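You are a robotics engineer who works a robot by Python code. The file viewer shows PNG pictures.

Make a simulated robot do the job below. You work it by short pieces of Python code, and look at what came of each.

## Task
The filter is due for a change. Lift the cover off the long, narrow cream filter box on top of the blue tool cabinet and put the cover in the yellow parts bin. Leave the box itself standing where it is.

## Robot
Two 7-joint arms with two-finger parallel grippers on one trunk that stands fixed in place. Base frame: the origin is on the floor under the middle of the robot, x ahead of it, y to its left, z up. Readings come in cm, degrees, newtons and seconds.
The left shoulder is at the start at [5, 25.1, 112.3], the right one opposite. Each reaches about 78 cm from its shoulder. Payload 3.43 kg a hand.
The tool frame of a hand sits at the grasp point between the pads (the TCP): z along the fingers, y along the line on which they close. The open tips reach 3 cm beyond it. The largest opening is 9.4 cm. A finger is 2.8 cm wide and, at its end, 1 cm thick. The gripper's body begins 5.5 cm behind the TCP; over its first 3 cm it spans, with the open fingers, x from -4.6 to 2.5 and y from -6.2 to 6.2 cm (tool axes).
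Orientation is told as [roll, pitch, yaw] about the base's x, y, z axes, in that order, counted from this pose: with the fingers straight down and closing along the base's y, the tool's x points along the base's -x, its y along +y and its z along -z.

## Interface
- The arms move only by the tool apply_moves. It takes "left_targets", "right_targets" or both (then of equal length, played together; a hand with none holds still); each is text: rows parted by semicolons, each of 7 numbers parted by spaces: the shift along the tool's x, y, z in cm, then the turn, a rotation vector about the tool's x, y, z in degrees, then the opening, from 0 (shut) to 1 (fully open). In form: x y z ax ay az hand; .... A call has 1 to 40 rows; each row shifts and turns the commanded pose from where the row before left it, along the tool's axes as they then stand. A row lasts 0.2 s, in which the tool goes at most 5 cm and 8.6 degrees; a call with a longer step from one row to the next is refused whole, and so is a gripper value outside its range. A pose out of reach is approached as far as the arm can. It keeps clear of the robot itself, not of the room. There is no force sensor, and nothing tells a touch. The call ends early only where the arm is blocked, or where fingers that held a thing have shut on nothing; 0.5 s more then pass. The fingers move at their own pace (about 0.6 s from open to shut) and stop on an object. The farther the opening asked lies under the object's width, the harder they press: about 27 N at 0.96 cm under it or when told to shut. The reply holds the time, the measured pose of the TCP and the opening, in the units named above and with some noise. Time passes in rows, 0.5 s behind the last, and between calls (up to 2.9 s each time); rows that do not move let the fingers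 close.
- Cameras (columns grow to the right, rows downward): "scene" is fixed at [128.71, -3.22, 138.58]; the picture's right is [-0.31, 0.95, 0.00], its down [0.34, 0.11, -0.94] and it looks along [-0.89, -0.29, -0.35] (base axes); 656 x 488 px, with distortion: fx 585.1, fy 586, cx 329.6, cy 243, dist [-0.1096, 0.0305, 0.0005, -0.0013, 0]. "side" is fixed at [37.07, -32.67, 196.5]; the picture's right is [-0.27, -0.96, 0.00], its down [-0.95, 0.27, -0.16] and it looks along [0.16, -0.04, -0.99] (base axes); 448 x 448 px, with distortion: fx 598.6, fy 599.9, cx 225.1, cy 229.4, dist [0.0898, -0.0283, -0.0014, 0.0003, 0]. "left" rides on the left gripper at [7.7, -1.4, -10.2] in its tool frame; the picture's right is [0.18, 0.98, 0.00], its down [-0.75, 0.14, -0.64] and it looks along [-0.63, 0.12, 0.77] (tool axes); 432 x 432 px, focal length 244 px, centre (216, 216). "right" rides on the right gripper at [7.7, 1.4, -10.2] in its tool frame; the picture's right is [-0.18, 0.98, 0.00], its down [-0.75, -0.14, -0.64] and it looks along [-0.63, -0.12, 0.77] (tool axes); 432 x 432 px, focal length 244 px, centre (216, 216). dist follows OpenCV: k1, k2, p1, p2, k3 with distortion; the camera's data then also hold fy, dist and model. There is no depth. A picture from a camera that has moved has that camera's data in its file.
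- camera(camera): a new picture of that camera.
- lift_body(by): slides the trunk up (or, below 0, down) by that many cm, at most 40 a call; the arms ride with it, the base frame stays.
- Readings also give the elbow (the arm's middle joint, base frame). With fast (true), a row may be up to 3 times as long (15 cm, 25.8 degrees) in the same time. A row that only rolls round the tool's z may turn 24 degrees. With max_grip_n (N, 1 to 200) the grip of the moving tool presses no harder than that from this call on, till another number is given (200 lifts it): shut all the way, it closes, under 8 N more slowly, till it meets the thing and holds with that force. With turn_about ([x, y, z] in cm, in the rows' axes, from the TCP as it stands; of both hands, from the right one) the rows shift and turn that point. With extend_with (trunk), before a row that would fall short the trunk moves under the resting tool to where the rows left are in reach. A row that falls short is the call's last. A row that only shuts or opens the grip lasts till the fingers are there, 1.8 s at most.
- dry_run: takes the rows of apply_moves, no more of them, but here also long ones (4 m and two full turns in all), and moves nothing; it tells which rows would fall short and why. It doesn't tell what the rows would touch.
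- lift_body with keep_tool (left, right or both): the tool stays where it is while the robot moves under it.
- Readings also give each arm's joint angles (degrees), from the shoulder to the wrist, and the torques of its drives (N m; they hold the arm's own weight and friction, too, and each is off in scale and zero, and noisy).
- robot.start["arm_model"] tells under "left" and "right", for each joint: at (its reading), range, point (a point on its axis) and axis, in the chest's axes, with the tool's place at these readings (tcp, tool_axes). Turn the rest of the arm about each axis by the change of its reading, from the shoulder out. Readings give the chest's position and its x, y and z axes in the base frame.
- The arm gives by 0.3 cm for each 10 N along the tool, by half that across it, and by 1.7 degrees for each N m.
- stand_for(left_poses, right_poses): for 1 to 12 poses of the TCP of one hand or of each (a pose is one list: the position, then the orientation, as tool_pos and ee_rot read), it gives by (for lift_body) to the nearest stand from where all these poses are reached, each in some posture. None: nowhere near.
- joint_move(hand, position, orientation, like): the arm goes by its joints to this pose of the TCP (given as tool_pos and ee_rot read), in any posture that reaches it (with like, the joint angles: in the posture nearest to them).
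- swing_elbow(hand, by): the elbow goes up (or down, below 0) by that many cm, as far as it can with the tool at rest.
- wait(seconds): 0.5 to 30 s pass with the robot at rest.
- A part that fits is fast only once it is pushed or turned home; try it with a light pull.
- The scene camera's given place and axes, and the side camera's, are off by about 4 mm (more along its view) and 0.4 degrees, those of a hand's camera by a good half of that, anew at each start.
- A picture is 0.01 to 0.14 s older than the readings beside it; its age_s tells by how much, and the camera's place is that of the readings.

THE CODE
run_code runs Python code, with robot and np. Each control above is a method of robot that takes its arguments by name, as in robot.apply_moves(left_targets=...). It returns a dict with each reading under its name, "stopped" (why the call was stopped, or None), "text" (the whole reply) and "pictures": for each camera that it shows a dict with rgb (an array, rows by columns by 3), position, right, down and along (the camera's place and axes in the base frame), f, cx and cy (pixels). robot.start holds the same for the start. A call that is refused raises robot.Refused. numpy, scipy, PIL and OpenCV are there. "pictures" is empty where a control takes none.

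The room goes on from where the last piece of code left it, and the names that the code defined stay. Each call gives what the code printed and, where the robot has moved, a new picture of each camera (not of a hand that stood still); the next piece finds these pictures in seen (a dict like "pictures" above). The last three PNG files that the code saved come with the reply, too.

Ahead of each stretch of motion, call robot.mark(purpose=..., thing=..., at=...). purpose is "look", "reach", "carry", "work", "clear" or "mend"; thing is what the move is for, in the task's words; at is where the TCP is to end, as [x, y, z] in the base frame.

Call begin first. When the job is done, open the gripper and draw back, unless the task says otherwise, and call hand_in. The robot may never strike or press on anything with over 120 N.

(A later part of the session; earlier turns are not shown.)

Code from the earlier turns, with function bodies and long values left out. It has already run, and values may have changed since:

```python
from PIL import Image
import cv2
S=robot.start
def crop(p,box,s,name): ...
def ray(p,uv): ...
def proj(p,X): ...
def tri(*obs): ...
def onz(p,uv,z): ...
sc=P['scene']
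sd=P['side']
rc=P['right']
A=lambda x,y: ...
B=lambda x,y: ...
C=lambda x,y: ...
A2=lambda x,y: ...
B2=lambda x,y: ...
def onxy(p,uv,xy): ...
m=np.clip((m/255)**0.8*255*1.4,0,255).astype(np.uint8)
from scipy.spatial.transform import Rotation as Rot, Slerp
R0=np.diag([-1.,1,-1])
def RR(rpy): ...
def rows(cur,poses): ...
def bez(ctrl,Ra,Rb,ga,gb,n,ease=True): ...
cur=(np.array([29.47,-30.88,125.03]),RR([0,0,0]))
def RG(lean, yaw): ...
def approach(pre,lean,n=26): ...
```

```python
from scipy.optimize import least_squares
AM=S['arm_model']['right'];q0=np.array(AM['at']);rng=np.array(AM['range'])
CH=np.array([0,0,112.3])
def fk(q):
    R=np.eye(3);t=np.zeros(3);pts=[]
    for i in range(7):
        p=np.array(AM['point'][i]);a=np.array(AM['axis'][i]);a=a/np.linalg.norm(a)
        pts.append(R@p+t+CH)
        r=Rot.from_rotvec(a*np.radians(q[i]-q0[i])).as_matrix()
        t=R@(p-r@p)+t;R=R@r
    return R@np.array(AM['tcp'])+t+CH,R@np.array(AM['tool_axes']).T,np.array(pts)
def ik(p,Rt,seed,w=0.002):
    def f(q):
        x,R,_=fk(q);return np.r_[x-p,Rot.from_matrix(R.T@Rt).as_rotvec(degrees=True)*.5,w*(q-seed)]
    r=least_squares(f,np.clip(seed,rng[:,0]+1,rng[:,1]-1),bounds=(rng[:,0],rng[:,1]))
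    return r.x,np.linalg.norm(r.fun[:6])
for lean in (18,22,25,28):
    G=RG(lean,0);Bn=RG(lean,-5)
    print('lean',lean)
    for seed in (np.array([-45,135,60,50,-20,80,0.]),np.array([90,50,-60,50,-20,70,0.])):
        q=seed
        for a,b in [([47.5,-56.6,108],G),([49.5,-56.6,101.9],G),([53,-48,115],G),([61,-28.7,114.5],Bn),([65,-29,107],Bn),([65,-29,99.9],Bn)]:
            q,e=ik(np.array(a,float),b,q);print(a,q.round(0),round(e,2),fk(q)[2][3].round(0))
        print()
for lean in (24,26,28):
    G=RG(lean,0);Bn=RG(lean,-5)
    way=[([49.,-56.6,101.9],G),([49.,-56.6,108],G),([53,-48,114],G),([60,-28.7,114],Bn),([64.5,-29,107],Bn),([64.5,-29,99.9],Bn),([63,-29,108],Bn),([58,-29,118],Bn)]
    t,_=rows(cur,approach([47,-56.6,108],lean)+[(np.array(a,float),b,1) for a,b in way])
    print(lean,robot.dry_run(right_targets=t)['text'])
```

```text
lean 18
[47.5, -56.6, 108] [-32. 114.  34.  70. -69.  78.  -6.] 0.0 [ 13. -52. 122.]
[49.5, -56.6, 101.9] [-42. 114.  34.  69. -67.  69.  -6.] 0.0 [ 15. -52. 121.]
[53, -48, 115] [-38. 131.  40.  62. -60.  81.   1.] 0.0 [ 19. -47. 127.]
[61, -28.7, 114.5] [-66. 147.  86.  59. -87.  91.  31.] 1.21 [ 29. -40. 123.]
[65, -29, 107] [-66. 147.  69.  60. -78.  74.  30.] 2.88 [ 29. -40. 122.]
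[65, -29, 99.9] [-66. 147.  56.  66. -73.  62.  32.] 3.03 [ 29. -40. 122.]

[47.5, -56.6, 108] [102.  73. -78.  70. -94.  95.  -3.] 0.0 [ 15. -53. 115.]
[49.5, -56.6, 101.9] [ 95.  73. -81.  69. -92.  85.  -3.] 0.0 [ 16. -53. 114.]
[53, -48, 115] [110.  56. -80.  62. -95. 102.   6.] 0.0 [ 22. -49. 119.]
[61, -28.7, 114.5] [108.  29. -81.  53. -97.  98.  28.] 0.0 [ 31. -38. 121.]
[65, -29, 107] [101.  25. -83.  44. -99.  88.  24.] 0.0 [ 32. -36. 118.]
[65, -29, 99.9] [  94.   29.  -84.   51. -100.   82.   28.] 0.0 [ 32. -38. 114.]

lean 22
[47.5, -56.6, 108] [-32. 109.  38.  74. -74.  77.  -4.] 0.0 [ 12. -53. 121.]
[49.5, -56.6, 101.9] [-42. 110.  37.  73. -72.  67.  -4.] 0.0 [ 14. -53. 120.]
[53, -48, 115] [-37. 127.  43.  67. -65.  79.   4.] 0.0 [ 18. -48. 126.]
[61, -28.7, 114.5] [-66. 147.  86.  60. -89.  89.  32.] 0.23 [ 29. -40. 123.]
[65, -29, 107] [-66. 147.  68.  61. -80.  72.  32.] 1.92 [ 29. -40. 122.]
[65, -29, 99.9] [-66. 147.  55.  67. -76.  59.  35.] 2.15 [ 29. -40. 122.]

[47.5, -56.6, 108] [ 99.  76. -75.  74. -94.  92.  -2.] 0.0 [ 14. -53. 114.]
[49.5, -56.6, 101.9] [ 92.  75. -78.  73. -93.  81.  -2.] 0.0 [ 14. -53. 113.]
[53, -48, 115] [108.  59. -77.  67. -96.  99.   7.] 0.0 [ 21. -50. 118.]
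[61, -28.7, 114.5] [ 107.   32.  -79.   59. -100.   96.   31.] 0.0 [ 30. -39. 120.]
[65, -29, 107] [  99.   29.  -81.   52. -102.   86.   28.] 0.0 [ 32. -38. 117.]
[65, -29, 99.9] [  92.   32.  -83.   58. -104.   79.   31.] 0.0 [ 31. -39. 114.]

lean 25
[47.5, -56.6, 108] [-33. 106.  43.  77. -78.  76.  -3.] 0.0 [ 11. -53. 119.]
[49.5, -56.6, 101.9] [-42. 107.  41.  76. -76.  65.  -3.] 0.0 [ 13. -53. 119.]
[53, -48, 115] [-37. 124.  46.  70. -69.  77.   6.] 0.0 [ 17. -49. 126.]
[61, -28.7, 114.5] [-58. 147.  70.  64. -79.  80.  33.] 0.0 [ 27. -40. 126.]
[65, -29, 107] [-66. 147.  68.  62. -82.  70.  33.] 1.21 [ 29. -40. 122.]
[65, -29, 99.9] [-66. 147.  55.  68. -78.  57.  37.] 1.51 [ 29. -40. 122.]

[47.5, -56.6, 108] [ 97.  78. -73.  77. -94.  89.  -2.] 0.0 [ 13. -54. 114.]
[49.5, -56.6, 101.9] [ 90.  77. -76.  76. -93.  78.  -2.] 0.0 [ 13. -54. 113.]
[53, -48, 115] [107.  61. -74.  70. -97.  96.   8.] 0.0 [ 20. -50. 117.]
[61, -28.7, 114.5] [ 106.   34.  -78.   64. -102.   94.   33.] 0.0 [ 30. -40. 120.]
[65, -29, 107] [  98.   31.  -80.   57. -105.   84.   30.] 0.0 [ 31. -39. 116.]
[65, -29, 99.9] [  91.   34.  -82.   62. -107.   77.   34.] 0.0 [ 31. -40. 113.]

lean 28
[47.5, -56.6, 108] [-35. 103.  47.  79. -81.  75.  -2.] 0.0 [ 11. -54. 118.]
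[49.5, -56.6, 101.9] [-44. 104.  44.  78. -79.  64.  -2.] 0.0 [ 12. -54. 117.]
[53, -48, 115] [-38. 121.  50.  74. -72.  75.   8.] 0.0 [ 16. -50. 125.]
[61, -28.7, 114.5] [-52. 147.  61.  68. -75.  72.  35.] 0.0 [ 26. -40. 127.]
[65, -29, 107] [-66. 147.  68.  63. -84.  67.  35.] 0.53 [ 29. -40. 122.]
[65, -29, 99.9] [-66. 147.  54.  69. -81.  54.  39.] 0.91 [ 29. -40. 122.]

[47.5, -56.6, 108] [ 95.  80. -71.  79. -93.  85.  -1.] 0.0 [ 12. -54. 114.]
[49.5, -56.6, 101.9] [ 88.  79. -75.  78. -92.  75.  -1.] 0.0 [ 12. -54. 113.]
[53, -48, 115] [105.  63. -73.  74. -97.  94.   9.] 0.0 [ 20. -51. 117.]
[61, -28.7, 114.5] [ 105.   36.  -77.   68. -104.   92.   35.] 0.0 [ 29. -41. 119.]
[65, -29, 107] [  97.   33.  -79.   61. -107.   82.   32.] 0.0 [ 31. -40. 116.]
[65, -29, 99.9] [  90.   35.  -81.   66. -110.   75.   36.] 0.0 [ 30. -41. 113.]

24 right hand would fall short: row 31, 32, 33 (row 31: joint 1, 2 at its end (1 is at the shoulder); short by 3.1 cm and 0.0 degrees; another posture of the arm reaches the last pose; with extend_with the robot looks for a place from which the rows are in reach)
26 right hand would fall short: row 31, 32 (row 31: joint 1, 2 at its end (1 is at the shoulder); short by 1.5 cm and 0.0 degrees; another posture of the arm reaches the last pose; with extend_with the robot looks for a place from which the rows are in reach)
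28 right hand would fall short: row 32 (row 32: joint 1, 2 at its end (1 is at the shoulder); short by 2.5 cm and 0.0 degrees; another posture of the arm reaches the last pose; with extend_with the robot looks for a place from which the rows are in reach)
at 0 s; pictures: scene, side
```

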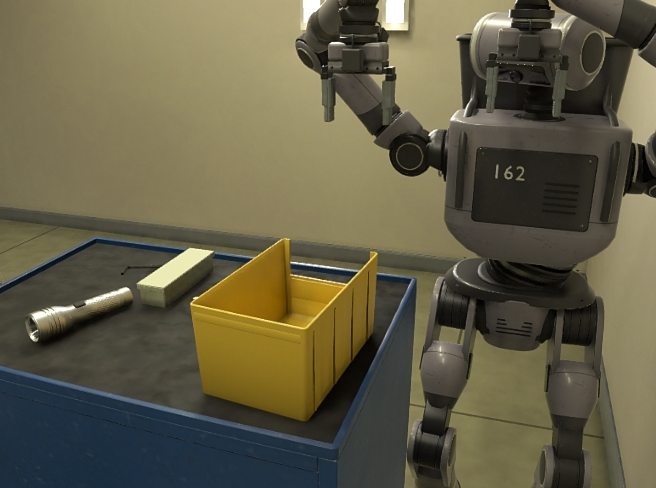

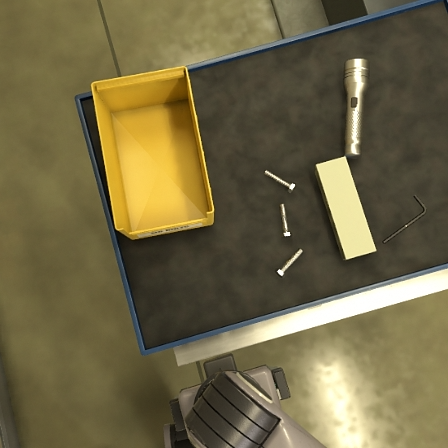

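```python
lean=18
G=RG(lean,0)
pre=np.array([47.2,-56.6,109.])
def rpy(R): return Rot.from_matrix(R@R0.T).as_euler('xyz',degrees=True)
print(rpy(G))
for seed in ([102,73,-78,70,-94,95,-3],[115,72,-85,70,-85,95,-3],[90,73,-70,70,-100,95,-3]):
    qp,e=ik(pre,G,np.array(seed,float));print(qp,e)
    for s in np.linspace(0,1,11):
        x,R,pts=fk(q0+(qp-q0)*s);print(round(s,1),x.round(1),'z',R[:,2],'elbow',pts[3].round(0),'cam',(x+R@[7.7,1.4,-10.2]).round(0))
```

```text
[  0.  18. 180.]
[103.18  72.83 -77.59  69.92 -94.04  96.84  -3.3 ] 2.7093606616137252e-05
0.0 [ 29.4 -30.9 125. ] z [ 0.  0. -1.] elbow [  7. -46. 134.] cam [ 22. -29. 135.]
0.1 [ 29.8 -37.4 125.8] z [ 0.13  0.06 -0.99] elbow [  3. -48. 131.] cam [ 22. -34. 135.]
0.2 [ 29.7 -43.7 125.2] z [ 0.23  0.12 -0.97] elbow [  1. -50. 128.] cam [ 23. -38. 135.]
0.3 [ 29.6 -49.2 123.2] z [ 0.31  0.16 -0.94] elbow [  0. -52. 125.] cam [ 25. -43. 134.]
0.4 [ 30.2 -53.5 120. ] z [ 0.35  0.2  -0.91] elbow [  0. -53. 121.] cam [ 28. -48. 131.]
0.5 [ 31.7 -56.3 116.4] z [ 0.38  0.23 -0.9 ] elbow [  1. -54. 118.] cam [ 31. -52. 129.]
0.6 [ 34.1 -57.8 112.9] z [ 0.38  0.25 -0.89] elbow [  3. -55. 115.] cam [ 35. -55. 125.]
0.7 [ 37.2 -58.1 110. ] z [ 0.36  0.24 -0.9 ] elbow [  6. -55. 113.] cam [ 40. -57. 123.]
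0.8 [ 40.6 -57.7 108.2] z [ 0.34  0.2  -0.92] elbow [  9. -55. 113.] cam [ 44. -58. 121.]
0.9 [ 44.1 -57.1 107.8] z [ 0.32  0.12 -0.94] elbow [ 12. -54. 113.] cam [ 48. -58. 120.]
1.0 [ 47.2 -56.6 109. ] z [ 0.31 -0.   -0.95] elbow [ 15. -53. 115.] cam [ 51. -58. 121.]
[111.46  73.12 -89.08  69.92 -90.51  94.32  -3.2 ] 4.8417834916161605e-05
0.0 [ 29.4 -30.9 125. ] z [ 0.  0. -1.] elbow [  7. -46. 134.] cam [ 22. -29. 135.]
0.1 [ 29.7 -37.6 125.8] z [ 0.13  0.07 -0.99] elbow [  3. -48. 131.] cam [ 22. -34. 135.]
0.2 [ 29.4 -44.  125. ] z [ 0.23  0.13 -0.96] elbow [  1. -50. 128.] cam [ 23. -39. 135.]
0.3 [ 29.4 -49.5 122.7] z [ 0.31  0.19 -0.93] elbow [ -0. -52. 124.] cam [ 25. -44. 133.]
0.4 [ 30.1 -53.7 119.3] z [ 0.36  0.23 -0.9 ] elbow [ -0. -53. 121.] cam [ 28. -49. 131.]
0.5 [ 31.7 -56.3 115.5] z [ 0.38  0.27 -0.89] elbow [  1. -54. 117.] cam [ 31. -53. 128.]
0.6 [ 34.3 -57.5 111.9] z [ 0.38  0.28 -0.88] elbow [  3. -55. 115.] cam [ 36. -56. 125.]
0.7 [ 37.6 -57.6 109.1] z [ 0.36  0.28 -0.89] elbow [  6. -55. 113.] cam [ 40. -57. 122.]
0.8 [ 41.  -57.1 107.5] z [ 0.33  0.23 -0.91] elbow [  9. -55. 113.] cam [ 45. -58. 120.]
0.9 [ 44.4 -56.6 107.4] z [ 0.32  0.14 -0.94] elbow [ 12. -54. 114.] cam [ 49. -58. 120.]
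1.0 [ 47.2 -56.6 109. ] z [ 0.31  0.   -0.95] elbow [ 15. -53. 116.] cam [ 51. -58. 121.]
[ 95.42  72.07 -66.58  69.92 -97.62  99.36  -3.56] 8.298969473956612e-05
0.0 [ 29.4 -30.9 125. ] z [ 0.  0. -1.] elbow [  7. -46. 134.] cam [ 22. -29. 135.]
0.1 [ 29.9 -37.3 125.9] z [ 0.13  0.06 -0.99] elbow [  4. -48. 131.] cam [ 22. -33. 135.]
0.2 [ 29.9 -43.4 125.4] z [ 0.23  0.1  -0.97] elbow [  2. -50. 128.] cam [ 23. -38. 135.]
0.3 [ 29.9 -48.9 123.5] z [ 0.3   0.14 -0.94] elbow [  1. -52. 125.] cam [ 25. -43. 134.]
0.4 [ 30.5 -53.2 120.6] z [ 0.35  0.17 -0.92] elbow [  1. -53. 121.] cam [ 28. -47. 132.]
0.5 [ 31.8 -56.3 117.2] z [ 0.37  0.2  -0.91] elbow [  2. -54. 118.] cam [ 31. -52. 129.]
0.6 [ 34.1 -58.  113.7] z [ 0.38  0.21 -0.9 ] elbow [  4. -55. 115.] cam [ 35. -55. 126.]
0.7 [ 37.  -58.5 110.8] z [ 0.36  0.21 -0.91] elbow [  6. -55. 113.] cam [ 40. -57. 123.]
0.8 [ 40.4 -58.2 108.9] z [ 0.34  0.18 -0.92] elbow [ 10. -55. 113.] cam [ 44. -58. 121.]
0.9 [ 43.9 -57.4 108.2] z [ 0.32  0.11 -0.94] elbow [ 13. -54. 113.] cam [ 48. -58. 120.]
1.0 [ 47.2 -56.6 109. ] z [ 0.31 -0.   -0.95] elbow [ 16. -53. 114.] cam [ 51. -58. 121.]
at 0 s; pictures: none, as the robot has not moved
```

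```python
robot.mark(purpose='reach',thing='cover of the cream filter box',at=pre.tolist())
r=robot.joint_move(hand='right',position=pre.tolist(),orientation=[0,18,180],like=[103,73,-77.5,70,-94,97,-3])
print(r['text'])
```

```text
time_s: 3.8
left_tool_pos: [27.72, -3.42, 127.67]
left_ee_rot: [0.0, 0.0, -0.1]
left_grip_width: 9.39
left_joint angles: [133.6, -1.9, -71.3, 71.0, -50.0, 115.1, -90.3]
left_joint torques: [6.32, 6.77, 4.09, -1.81, -0.06, 0.02, -0.11]
left_elbow: [26.12, 22.23, 133.05]
right_tool_pos: [47.24, -56.64, 109.12]
right_ee_rot: [0.1, 17.9, 179.7]
right_grip_width: 9.4
right_joint angles: [100.8, 72.6, -74.3, 70.0, -95.2, 97.5, -3.1]
right_joint torques: [13.32, -1.49, 3.89, 1.4, -0.04, -0.21, 0.02]
right_elbow: [15.44, -53.17, 115.04]
trunk travel left (down, up): [-33.8, 9.3]
chest position: [-0.01, -0.02, 112.37]
chest axes: [[1.0, 0.0, 0.0], [0.0, 1.0, 0.0], [0.0, 0.0, 1.0]]
at 4 s; pictures: scene, right, side
```

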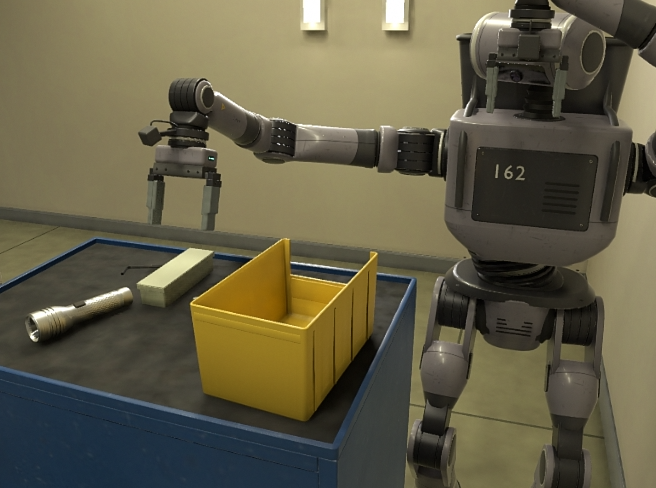

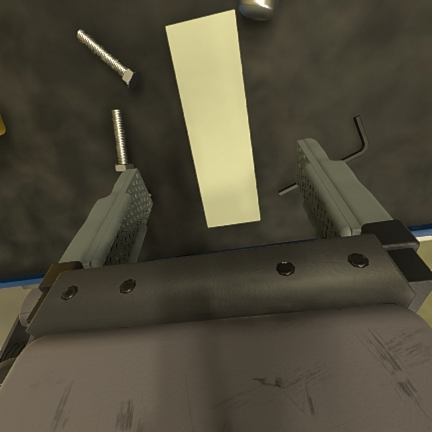

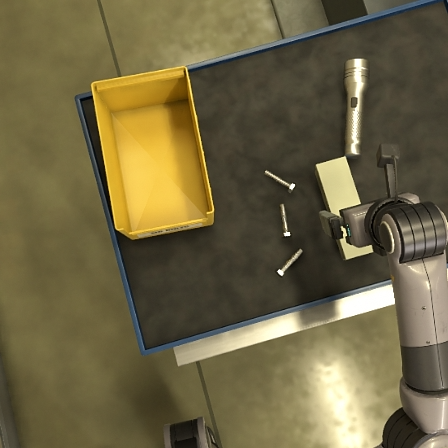

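```python
h1=seen['right'];sc1=seen['scene'];sd1=seen['side']
def refine_quad(p,quad,half=3):
    from scipy.ndimage import map_coordinates
    g=p['rgb'].astype(float).mean(2);quad=np.array(quad,float);L=[]
    for i in range(4):
        a,b=quad[i],quad[(i+1)%4];d=(b-a)/np.linalg.norm(b-a);n=np.array([-d[1],d[0]]);pts=[]
        for t in np.linspace(.12,.88,25):
            s=np.linspace(-half,half,61);xy=a+(b-a)*t+s[:,None]*n
            v=map_coordinates(g,[xy[:,1],xy[:,0]],order=1);w=np.diff(v)**2
            pts.append(a+(b-a)*t+n*((s[1:]+s[:-1])/2@w/w.sum()))
        pts=np.array(pts);c=pts.mean(0);nn=np.linalg.svd(pts-c)[2][1];L.append((nn,nn@c))
    return np.array([np.linalg.solve(np.array([L[i-1][0],L[i][0]]),[L[i-1][1],L[i][1]]) for i in range(4)])
qh=refine_quad(h1,[(234,9),(165,27),(207,227),(260,220)])
qs=refine_quad(sc,[A(148,485),A(396,524),A(850,190),A(628,160)],2)
qd=refine_quad(sd,[B(443,127),B(207,197),B(449,959),B(694,884)])
print(qh)
for i in range(4): print(tri((h1,qh[i]),(sc,qs[i])),tri((sd,qd[i]),(sc,qs[i])),tri((h1,qh[i]),(sc,qs[i]),(sd,qd[i])))
print(tri((h1,qh[2]),(rc,C(497,308))),tri((h1,qh[3]),(rc,C(228,355))))
for z in (99.2,99.5,99.8,100.1):
    for p,q in ((h1,qh),(sd,qd)):
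        X=np.array([onz(p,u,z) for u in q]);d=X[0]+X[1]-X[2]-X[3]
        print(z,X.mean(0),np.array([np.linalg.norm(X[i]-X[(i+1)%4]) for i in range(4)]),np.degrees(np.arctan2(d[1],d[0])).round(2))
# finger tips in the scene camera
T=np.array(r['right_tool_pos']);Rm=RR(r['right_ee_rot'])
im=cv2.resize(sc1['rgb'][150:320,120:250],None,fx=7,fy=7,interpolation=cv2.INTER_CUBIC)
for y in(-5.7,-4.7,4.7,5.7):
    for x in(-.7,.7):
        u=proj(sc1,T+Rm@[x,y,3])[0];cv2.circle(im,(int((u[0]-120+.5)*7),int((u[1]-150+.5)*7)),2,(255,0,0),-1)
Image.fromarray(im).save('a.png')
crop(h1,(60,100,400,300),3,'b.png')
```

```text
[[234.12   8.69]
 [164.68  25.8 ]
 [207.38 227.39]
 [260.24 219.9 ]]
(array([ 58.17, -59.16,  99.85]), [0.02, 0.02]) (array([ 58.52, -59.2 , 100.07]), [0.29, 0.29]) (array([ 58.37, -59.22,  99.97]), [0.22, 0.2, 0.4])
(array([ 58.13, -54.05,  99.85]), [0.1, 0.1]) (array([ 58.5 , -54.03, 100.1 ]), [0.31, 0.31]) (array([ 58.34, -54.11,  99.98]), [0.19, 0.28, 0.4])
(array([ 41.94, -53.98,  99.96]), [0.17, 0.17]) (array([ 42.09, -54.06, 100.15]), [0.31, 0.31]) (array([ 42.1 , -54.09, 100.12]), [0.06, 0.33, 0.28])
(array([ 42.02, -59.02, 100.1 ]), [0.15, 0.15]) (array([ 42.08, -59.16, 100.22]), [0.31, 0.31]) (array([ 42.12, -59.15, 100.22]), [0.05, 0.31, 0.31])
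(array([ 41.76, -53.96,  99.22]), [0.03, 0.03]) (array([ 41.78, -59.16,  99.27]), [0.03, 0.03])
99.2 [ 50.06 -56.6   99.2 ] [ 5.19 16.66  5.21 16.66] -0.09
99.2 [ 50.57 -57.13  99.2 ] [ 5.18 16.59  5.17 16.6 ] 0.15
99.5 [ 50.08 -56.62  99.5 ] [ 5.12 16.43  5.14 16.43] -0.09
99.5 [ 50.53 -57.05  99.5 ] [ 5.17 16.54  5.16 16.54] 0.15
99.8 [ 50.1  -56.64  99.8 ] [ 5.05 16.2   5.07 16.2 ] -0.09
99.8 [ 50.49 -56.98  99.8 ] [ 5.15 16.49  5.14 16.49] 0.15
100.1 [ 50.12 -56.65 100.1 ] [ 4.98 15.97  5.   15.97] -0.09
100.1 [ 50.45 -56.9  100.1 ] [ 5.14 16.43  5.13 16.44] 0.15
at 4 s; pictures: a.png, b.png
```

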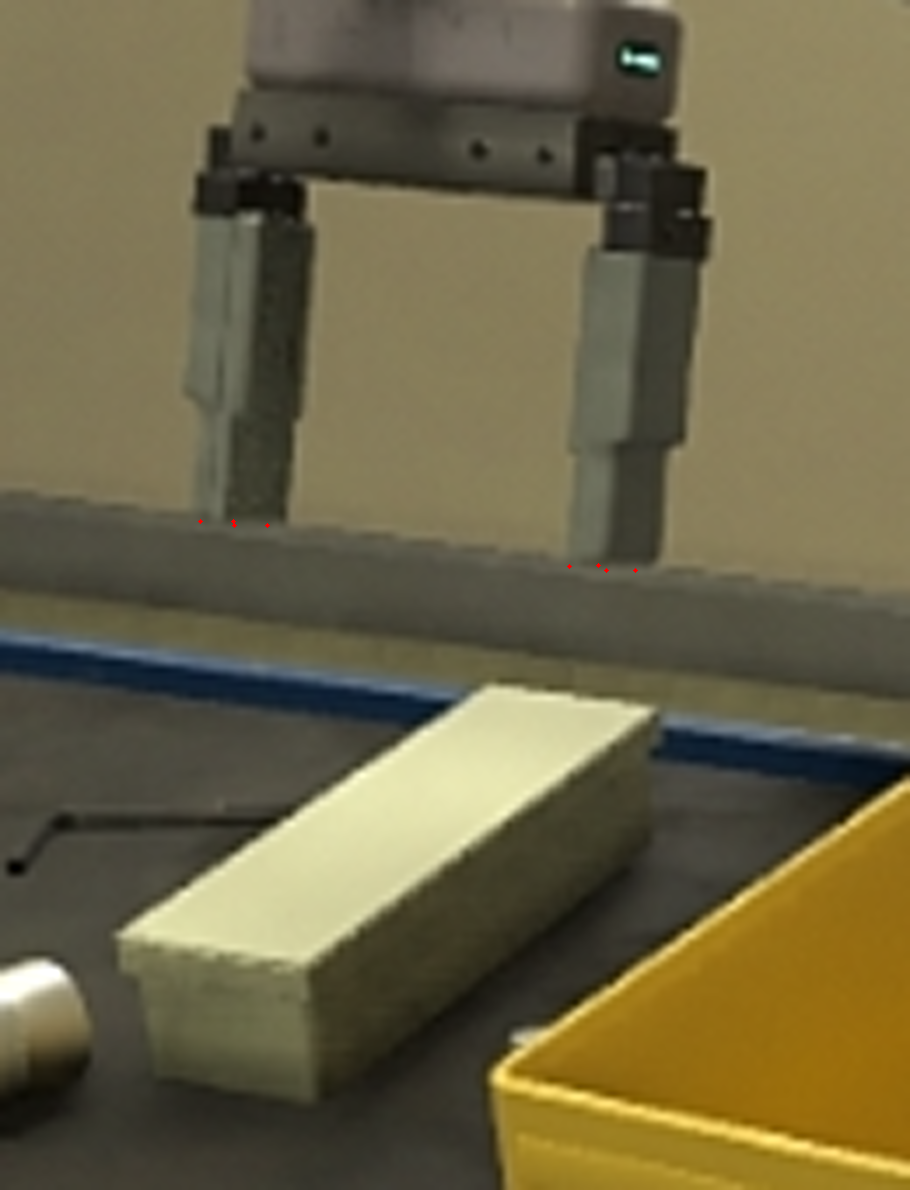

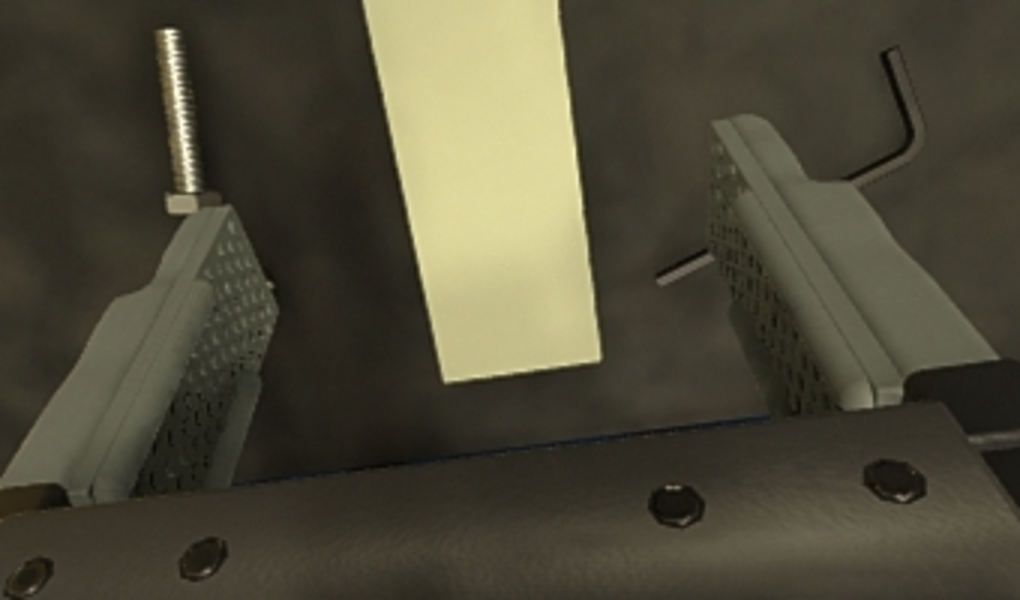

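```python
ims=[robot.camera(camera='scene')['pictures']['scene']['rgb'].astype(float) for i in range(6)]
m1=np.mean(ims,0); m1=np.clip((m1-30)*2.2,0,255).astype(np.uint8)
crop(m1,(135,160,235,240),10,'a.png')
crop(h1,(105,155,175,225),12,'b.png')
crop(h1,(275,125,345,205),12,'c.png')
for y in (-4.7,4.7):
    for x in (-1,1): print(x,y,proj(h1,T+Rm@[x,y,3]),proj(sc1,T+Rm@[x,y,3]))
```

```text
-1 -4.7 [[152.43 200.27]] [[205.95 230.3 ]]
1 -4.7 [[141.05 174.27]] [[199.91 230.43]]
-1 4.7 [[297.48 177.85]] [[158.65 224.57]]
1 4.7 [[298.47 147.7 ]] [[151.95 224.59]]
at 4 s; pictures: a.png, b.png, c.png
```

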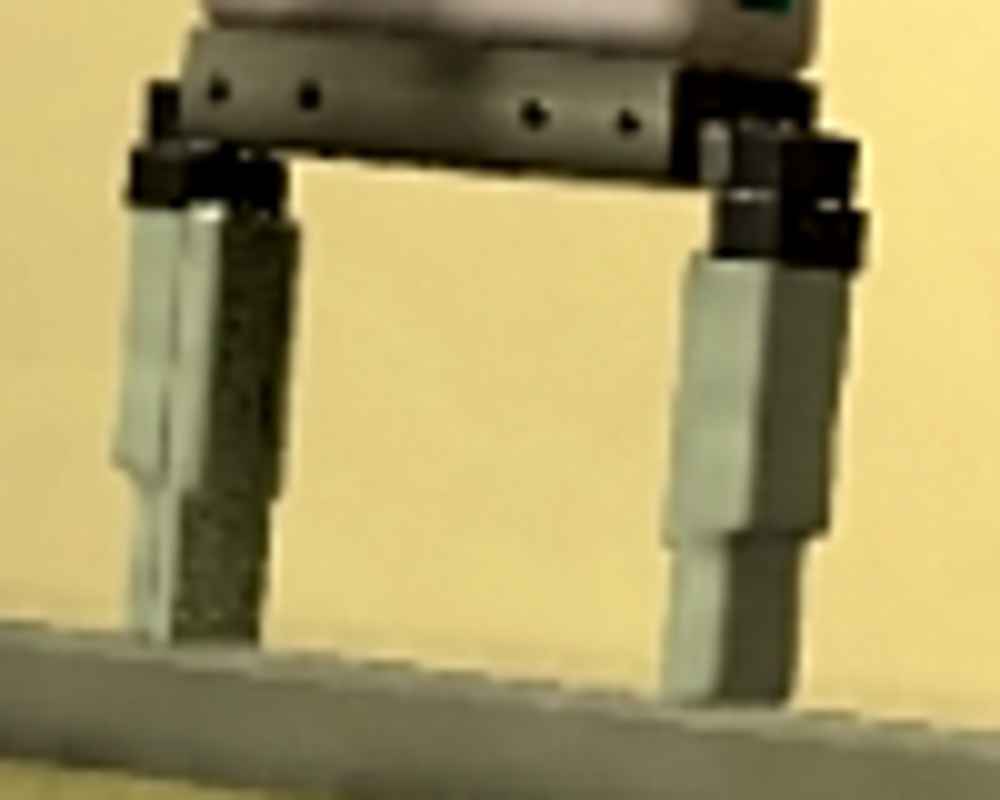

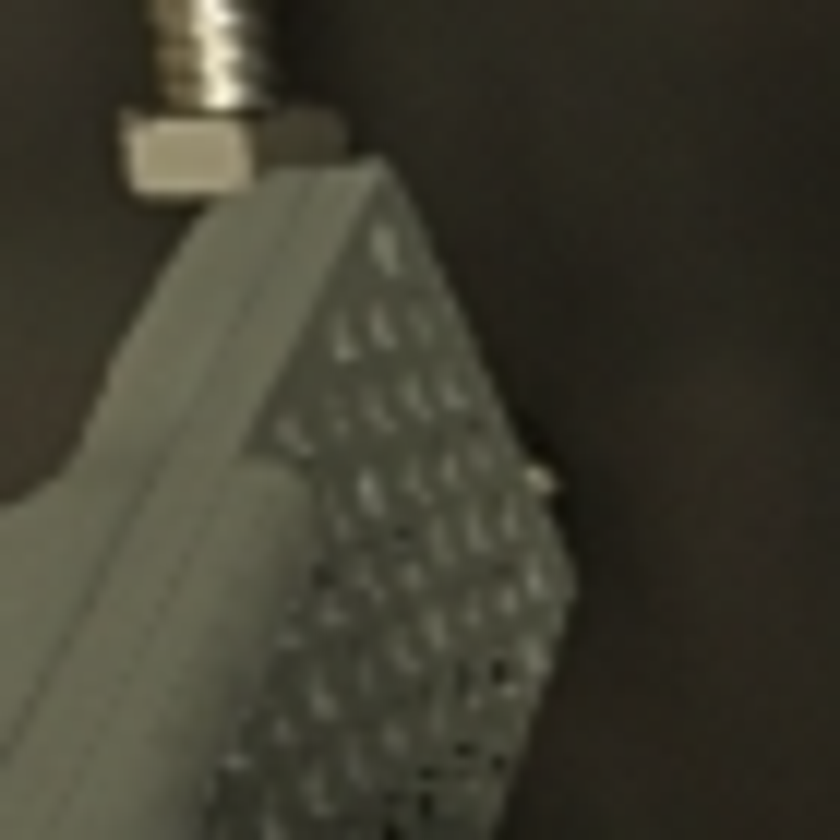

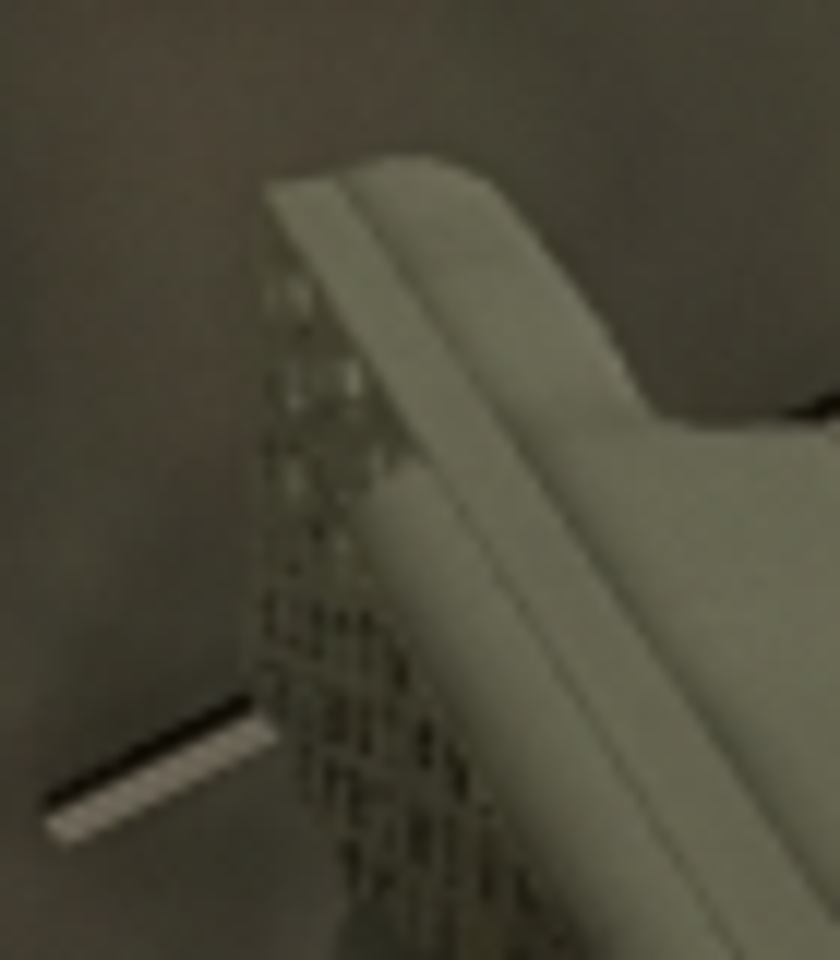

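```python
cur=(pre.copy(),G)
grasp=np.array([49.3,-56.6,101.65]);Bn=RG(lean,-5)
way=[(grasp,G),([49.3,-56.6,108],G),([52,-50,115],G),([61,-28.7,114.5],Bn),([65,-29,107],Bn),([65,-29,99.7],Bn),([63,-29,108],Bn),([58,-29,118],Bn)]
t,_=rows(cur,[(np.array(a,float),b,1) for a,b in way])
d=robot.dry_run(right_targets=t)['text'];print(d)
if 'would fall short' not in d:
    robot.mark(purpose='reach',thing='cover of the cream filter box',at=grasp.tolist())
    t,cur=rows(cur,bez([pre,grasp],G,G,1,0.72,6))
    r=robot.apply_moves(right_targets=t);print(r['text'])
    s2=robot.camera(camera='scene')['pictures']['scene'];crop(s2,(125,220,225,315),10,'a.png')
```

```text
every row is in reach
time_s: 5.7
left_tool_pos: [27.72, -3.42, 127.68]
left_ee_rot: [0.0, 0.0, -0.1]
left_grip_width: 9.39
left_joint angles: [133.6, -1.9, -71.3, 71.0, -50.0, 115.1, -90.3]
left_joint torques: [6.55, 6.42, 4.27, -1.56, -0.06, 0.01, -0.11]
left_elbow: [26.12, 22.23, 133.05]
right_tool_pos: [49.27, -56.62, 101.77]
right_ee_rot: [0.1, 17.8, 179.8]
right_grip_width: 6.69
right_joint angles: [91.2, 72.9, -76.5, 70.3, -93.9, 86.2, -2.9]
right_joint torques: [13.99, -0.3, 4.18, 0.73, 0.02, -0.22, 0.01]
right_elbow: [15.58, -53.08, 113.16]
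right joints allow a turn about the tool's z of: [170.0, -170.0]
trunk travel left (down, up): [-33.8, 9.3]
chest position: [-0.01, -0.02, 112.36]
chest axes: [[1.0, 0.0, 0.0], [0.0, 1.0, 0.0], [0.0, 0.0, 1.0]]
at 6 s; pictures: scene, right, side, a.png
```

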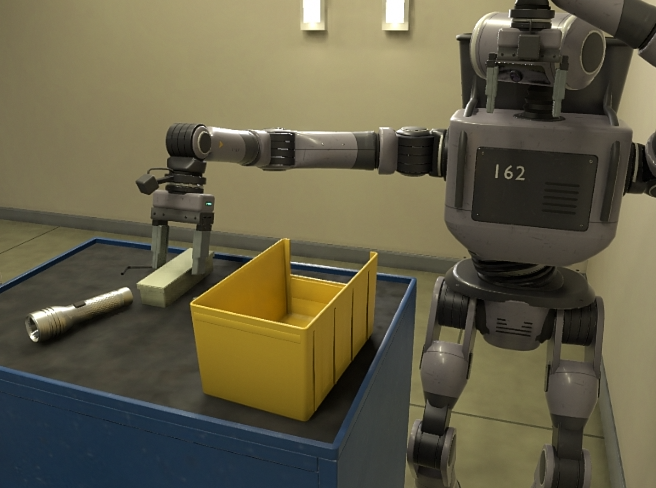

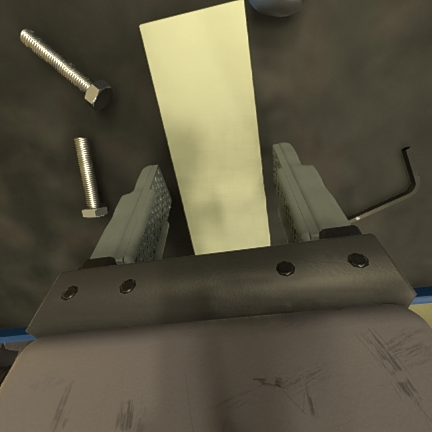

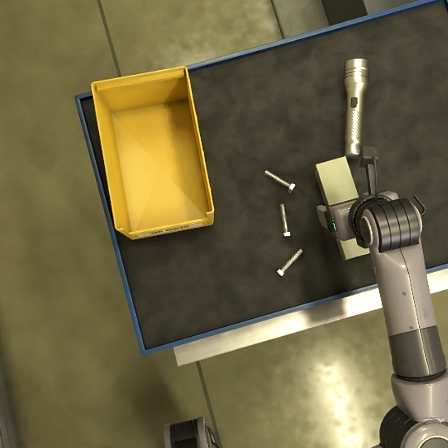

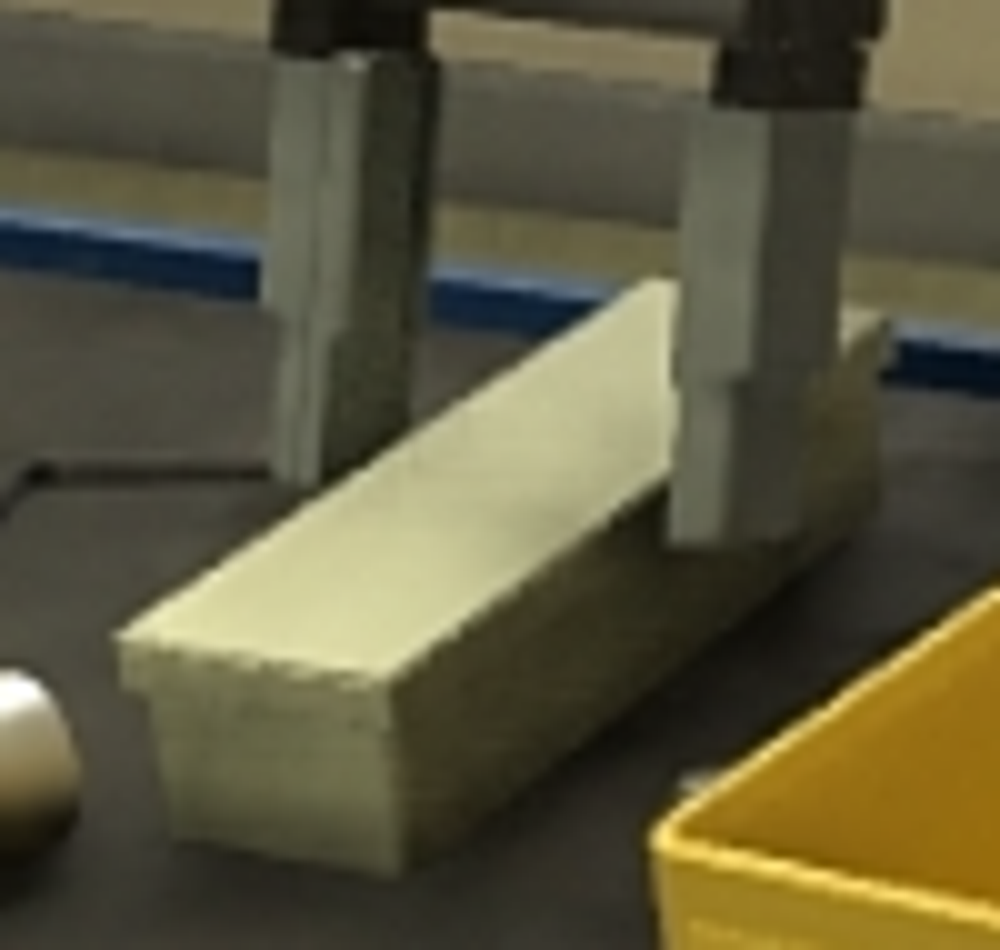

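```python
h2=seen['right']
q2=refine_quad(h2,[(244,0),(139,24),(193,250),(270,243)])
print(q2)
for i in (0,1): print(tri((h1,qh[i]),(h2,q2[i])))
for z in (99.2,99.5,99.8,100.1):
    X=np.array([onz(h2,u,z) for u in q2]);X1=np.array([onz(h1,u,z) for u in qh])
    print(z,X[:,1],(X[1,1]+X[2,1]-X[0,1]-X[3,1])/2,(X1[1,1]+X1[2,1]-X1[0,1]-X1[3,1])/2,X[:,1].mean())
```

```text
[[243.28  -2.01]
 [138.41  24.42]
 [194.1  252.01]
 [270.21 245.8 ]]
(array([ 58.55, -59.25,  98.66]), [0.0, 0.0])
(array([ 58.12, -54.15,  99.99]), [0.02, 0.02])
99.2 [-59.2  -53.94 -53.93 -59.17] 5.245888880359374 5.203208120138292 -56.56030873882558
99.5 [-59.17 -54.02 -54.01 -59.14] 5.138610989145484 5.131768191715327 -56.58545579938129
99.8 [-59.14 -54.1  -54.09 -59.11] 5.031333097931594 5.060328263292384 -56.610602859937
100.1 [-59.11 -54.18 -54.17 -59.09] 4.924055206717696 4.98888833486944 -56.635749920492714
at 6 s; pictures: none, as the robot has not moved
```

```python
robot.mark(purpose='reach',thing='cover of the cream filter box',at=grasp.tolist())
r=robot.apply_moves(right_targets='0 0 0 0 0 0 0',max_grip_n=12);print(r['text'])
s2=robot.camera(camera='scene')['pictures']['scene'];crop(s2,(125,220,225,315),10,'a.png')
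```

```text
time_s: 6.9
left_tool_pos: [27.72, -3.42, 127.68]
left_ee_rot: [0.0, 0.0, -0.1]
left_grip_width: 9.39
left_joint angles: [133.6, -1.9, -71.3, 71.0, -50.0, 115.1, -90.4]
left_joint torques: [6.35, 6.34, 4.05, -1.71, -0.07, 0.04, -0.14]
left_elbow: [26.12, 22.23, 133.05]
right_tool_pos: [49.27, -56.61, 101.78]
right_ee_rot: [0.1, 17.8, 179.8]
right_grip_width: 5.1
right_joint angles: [91.2, 72.9, -76.4, 70.3, -93.9, 86.2, -2.9]
right_joint torques: [13.61, -0.25, 4.25, 0.71, 0.03, -0.21, 0.0]
right_elbow: [15.58, -53.08, 113.16]
right joints allow a turn about the tool's z of: [170.0, -170.0]
trunk travel left (down, up): [-33.8, 9.3]
chest position: [-0.01, -0.02, 112.36]
chest axes: [[1.0, 0.0, 0.0], [0.0, 1.0, 0.0], [0.0, 0.0, 1.0]]
at 7 s; pictures: scene, right, side, a.png
```

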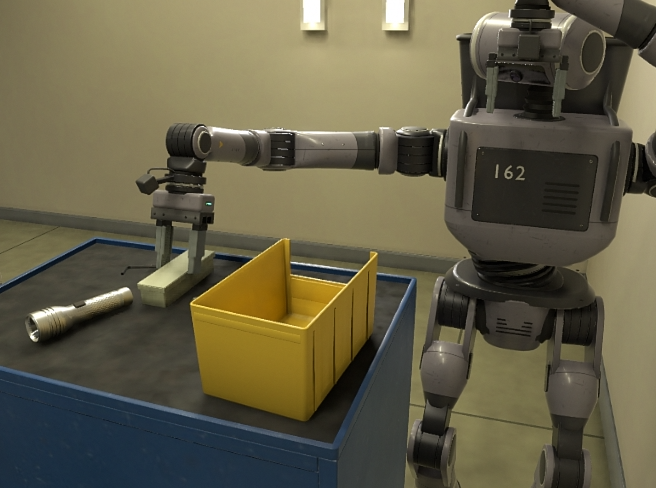

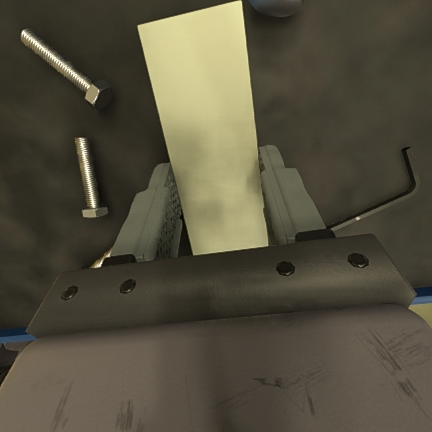

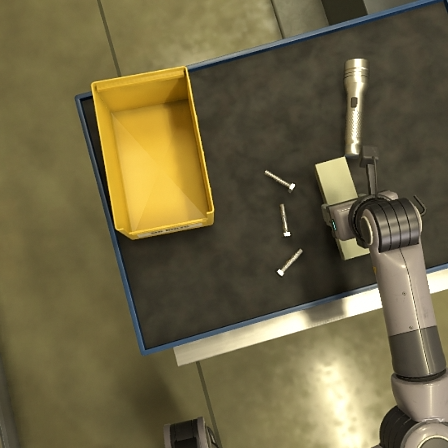

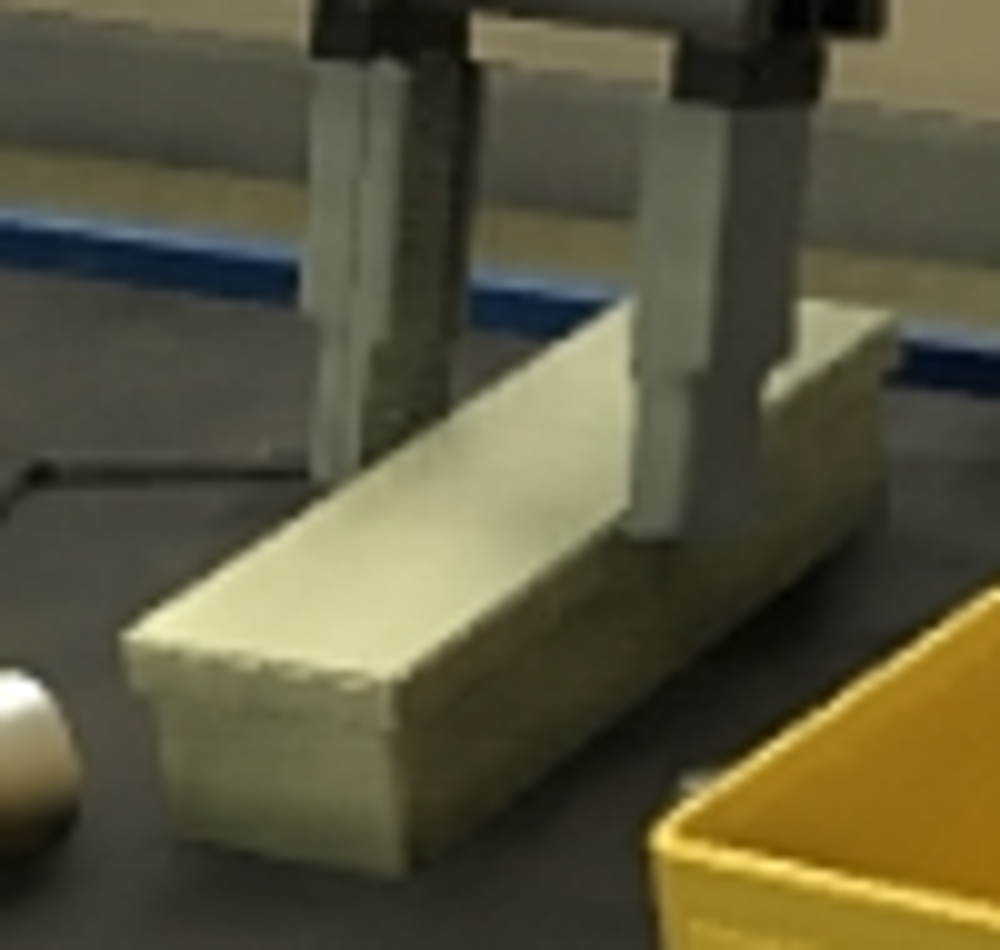

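```python
up=grasp+[0,0,4.5]
robot.mark(purpose='carry',thing='cover of the cream filter box',at=up.tolist())
t,cur=rows(cur,[(grasp+[0,0,z],G,0) for z in (0.3,0.9,1.8,2.9,3.9,4.5)])
r=robot.apply_moves(right_targets=t);print(r['text'])
s2=robot.camera(camera='scene')['pictures']['scene'];crop(s2,(120,205,230,315),9,'a.png')
```

```text
time_s: 8.5
left_tool_pos: [27.73, -3.42, 127.68]
left_ee_rot: [0.0, 0.0, -0.1]
left_grip_width: 9.39
left_joint angles: [133.6, -1.9, -71.3, 71.0, -50.0, 115.1, -90.4]
left_joint torques: [6.36, 6.6, 4.13, -1.78, -0.09, -0.01, -0.11]
left_elbow: [26.12, 22.23, 133.05]
right_tool_pos: [49.19, -56.59, 106.33]
right_ee_rot: [0.1, 17.8, 179.8]
right_grip_width: 5.09
right_joint angles: [96.5, 70.4, -74.2, 67.0, -95.7, 93.2, -3.9]
right_joint torques: [14.18, -1.36, 3.97, 0.94, 0.03, -0.2, -0.02]
right_elbow: [16.53, -52.38, 114.13]
right joints allow a turn about the tool's z of: [170.0, -160.0]
trunk travel left (down, up): [-33.8, 9.3]
chest position: [-0.01, -0.02, 112.36]
chest axes: [[1.0, 0.0, 0.0], [0.0, 1.0, 0.0], [0.0, 0.0, 1.0]]
at 9 s; pictures: scene, right, side, a.png
```

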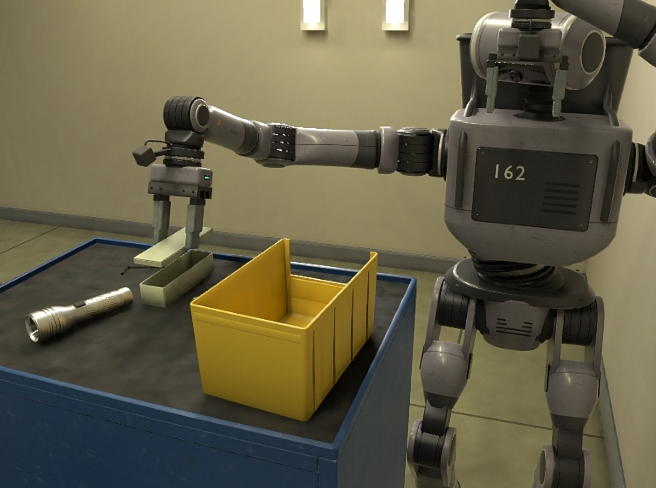

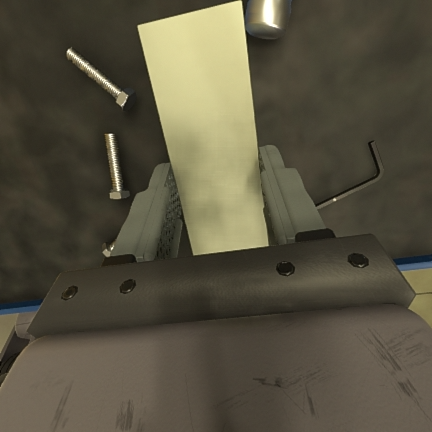

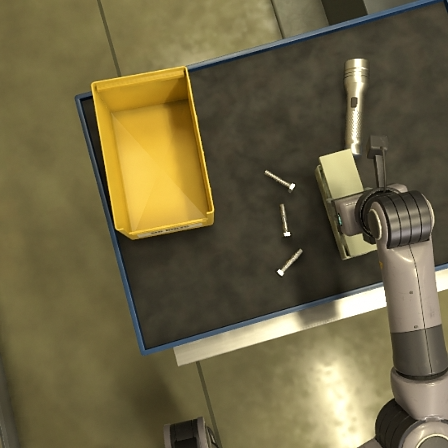

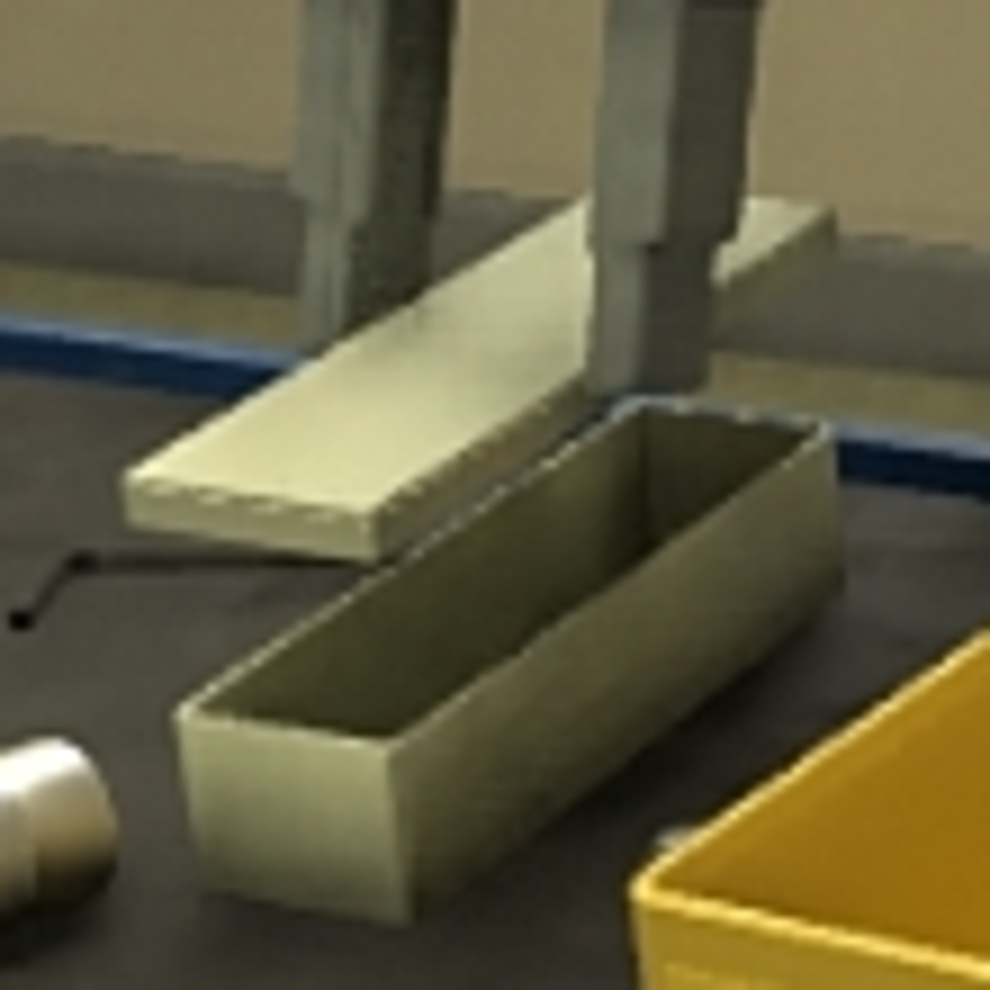

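```python
over=np.array([63.5,-28.9,113.8])
path=bez([up,[50,-56,116],[58,-40,117],over],G,Bn,0,0,15)
for p,_,_ in path: print(p)
t,c2=rows(cur,path)
t2,_=rows(cur,path+[(np.array([65,-29.05,108]),Bn,0),(np.array([65,-29.05,99.8]),Bn,0)])
d=robot.dry_run(right_targets=t2)['text'];print(d)
if 'would fall short' not in d:
    robot.mark(purpose='carry',thing='cover to the yellow parts bin',at=over.tolist())
    r=robot.apply_moves(right_targets=t);cur=c2;print(r['text'])
```

```text
[ 49.34 -56.56 106.6 ]
[ 49.5  -56.33 107.83]
[ 49.94 -55.6  109.6 ]
[ 50.75 -54.13 111.47]
[ 51.91 -51.92 113.06]
[ 53.32 -49.19 114.22]
[ 54.86 -46.17 114.97]
[ 56.45 -43.04 115.34]
[ 58.   -39.94 115.43]
[ 59.47 -37.   115.28]
[ 60.79 -34.36 114.97]
[ 61.9  -32.12 114.58]
[ 62.76 -30.4  114.2 ]
[ 63.31 -29.29 113.91]
[ 63.5 -28.9 113.8]
every row is in reach
time_s: 11.9
left_tool_pos: [27.73, -3.42, 127.68]
left_ee_rot: [0.0, 0.0, -0.1]
left_grip_width: 9.39
left_joint angles: [133.6, -1.9, -71.2, 70.9, -50.0, 115.2, -90.4]
left_joint torques: [6.19, 6.58, 4.06, -1.8, -0.07, 0.01, -0.11]
left_elbow: [26.04, 22.29, 133.31]
right_tool_pos: [63.69, -28.82, 113.68]
right_ee_rot: [-0.2, 18.0, 174.9]
right_grip_width: 5.09
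right_joint angles: [105.8, 23.2, -77.3, 41.3, -101.5, 96.6, 22.0]
right_joint torques: [23.07, -0.83, 2.67, 0.38, -0.23, -0.22, -0.03]
right_elbow: [31.96, -35.09, 120.45]
right joints allow a turn about the tool's z of: [150.0, -190.0]
trunk travel left (down, up): [-33.8, 9.3]
chest position: [0.0, -0.02, 112.33]
chest axes: [[1.0, 0.0, -0.0001], [0.0, 1.0, 0.0], [0.0001, 0.0, 1.0]]
at 12 s; pictures: scene, right, side
```

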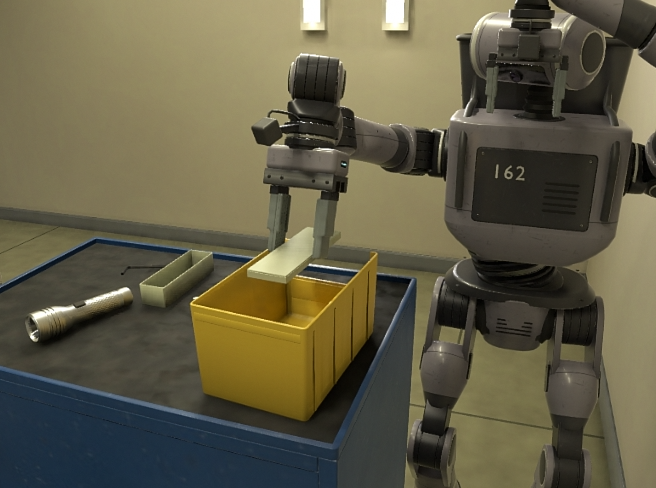

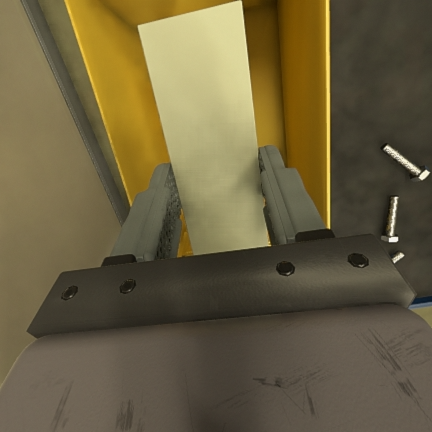

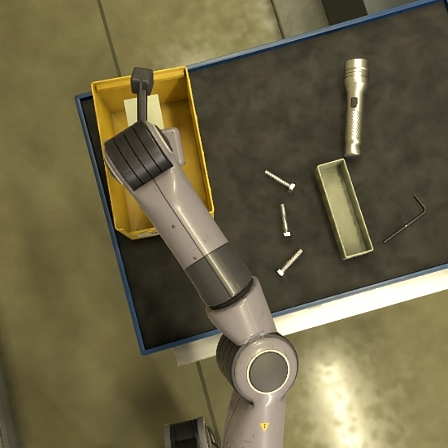

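```python
h3=seen['right'];T=np.array(r['right_tool_pos'])
ex=np.array([np.cos(np.radians(-5)),np.sin(np.radians(-5)),0]);ey=np.array([-ex[1],ex[0],0])
for u in [(328,10),(329,220),(64,10),(128,200)]:
    X=onz(h3,u,108.5);print(u,X,'lat',(X-T)@ey)
for z in (96.3,96.8,97.5):
    print(z,'hand floor edge',[(onz(h3,u,z)-T)@ey for u in [(277,20),(282,130)]],'side',[((onz(sd,B2(*b),z)-T)@ey).round(2) for b in [(207,290),(300,800),(590,222)]],'scene corner',onz(sc,A2(548,442),z),onz(sc,A2(490,478),z),onz(sc,A2(680,460),z))
crop(h3,(40,0,360,270),3,'a.png')
crop(m,(260,270,360,340),10,'b.png')
```

```text
(328, 10) [ 71.46 -37.   108.5 ] lat -7.4757193167770355
(329, 220) [ 58.67 -35.85 108.5 ] lat -7.44316739398195
(64, 10) [ 75.71 -22.41 108.5 ] lat 7.430427475183318
(128, 200) [ 63.84 -21.5  108.5 ] lat 7.301008621013306
96.3 hand floor edge [np.float64(-6.986037304169523), np.float64(-6.693556943476962)] side [np.float64(6.38), np.float64(6.22), np.float64(-7.15)] scene corner [ 53.42 -34.62  96.3 ] [ 56.17 -35.41  96.3 ] [ 53.25 -30.32  96.3 ]
96.8 hand floor edge [np.float64(-6.891578317273036), np.float64(-6.604060297277661)] side [np.float64(6.32), np.float64(6.15), np.float64(-7.14)] scene corner [ 54.31 -34.25  96.8 ] [ 57.03 -35.03  96.8 ] [ 54.14 -30.    96.8 ]
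97.5 hand floor edge [np.float64(-6.759335735617947), np.float64(-6.478764992598648)] side [np.float64(6.23), np.float64(6.07), np.float64(-7.14)] scene corner [ 55.55 -33.73  97.5 ] [ 58.23 -34.5   97.5 ] [ 55.39 -29.55  97.5 ]
at 12 s; pictures: a.png, b.png
```

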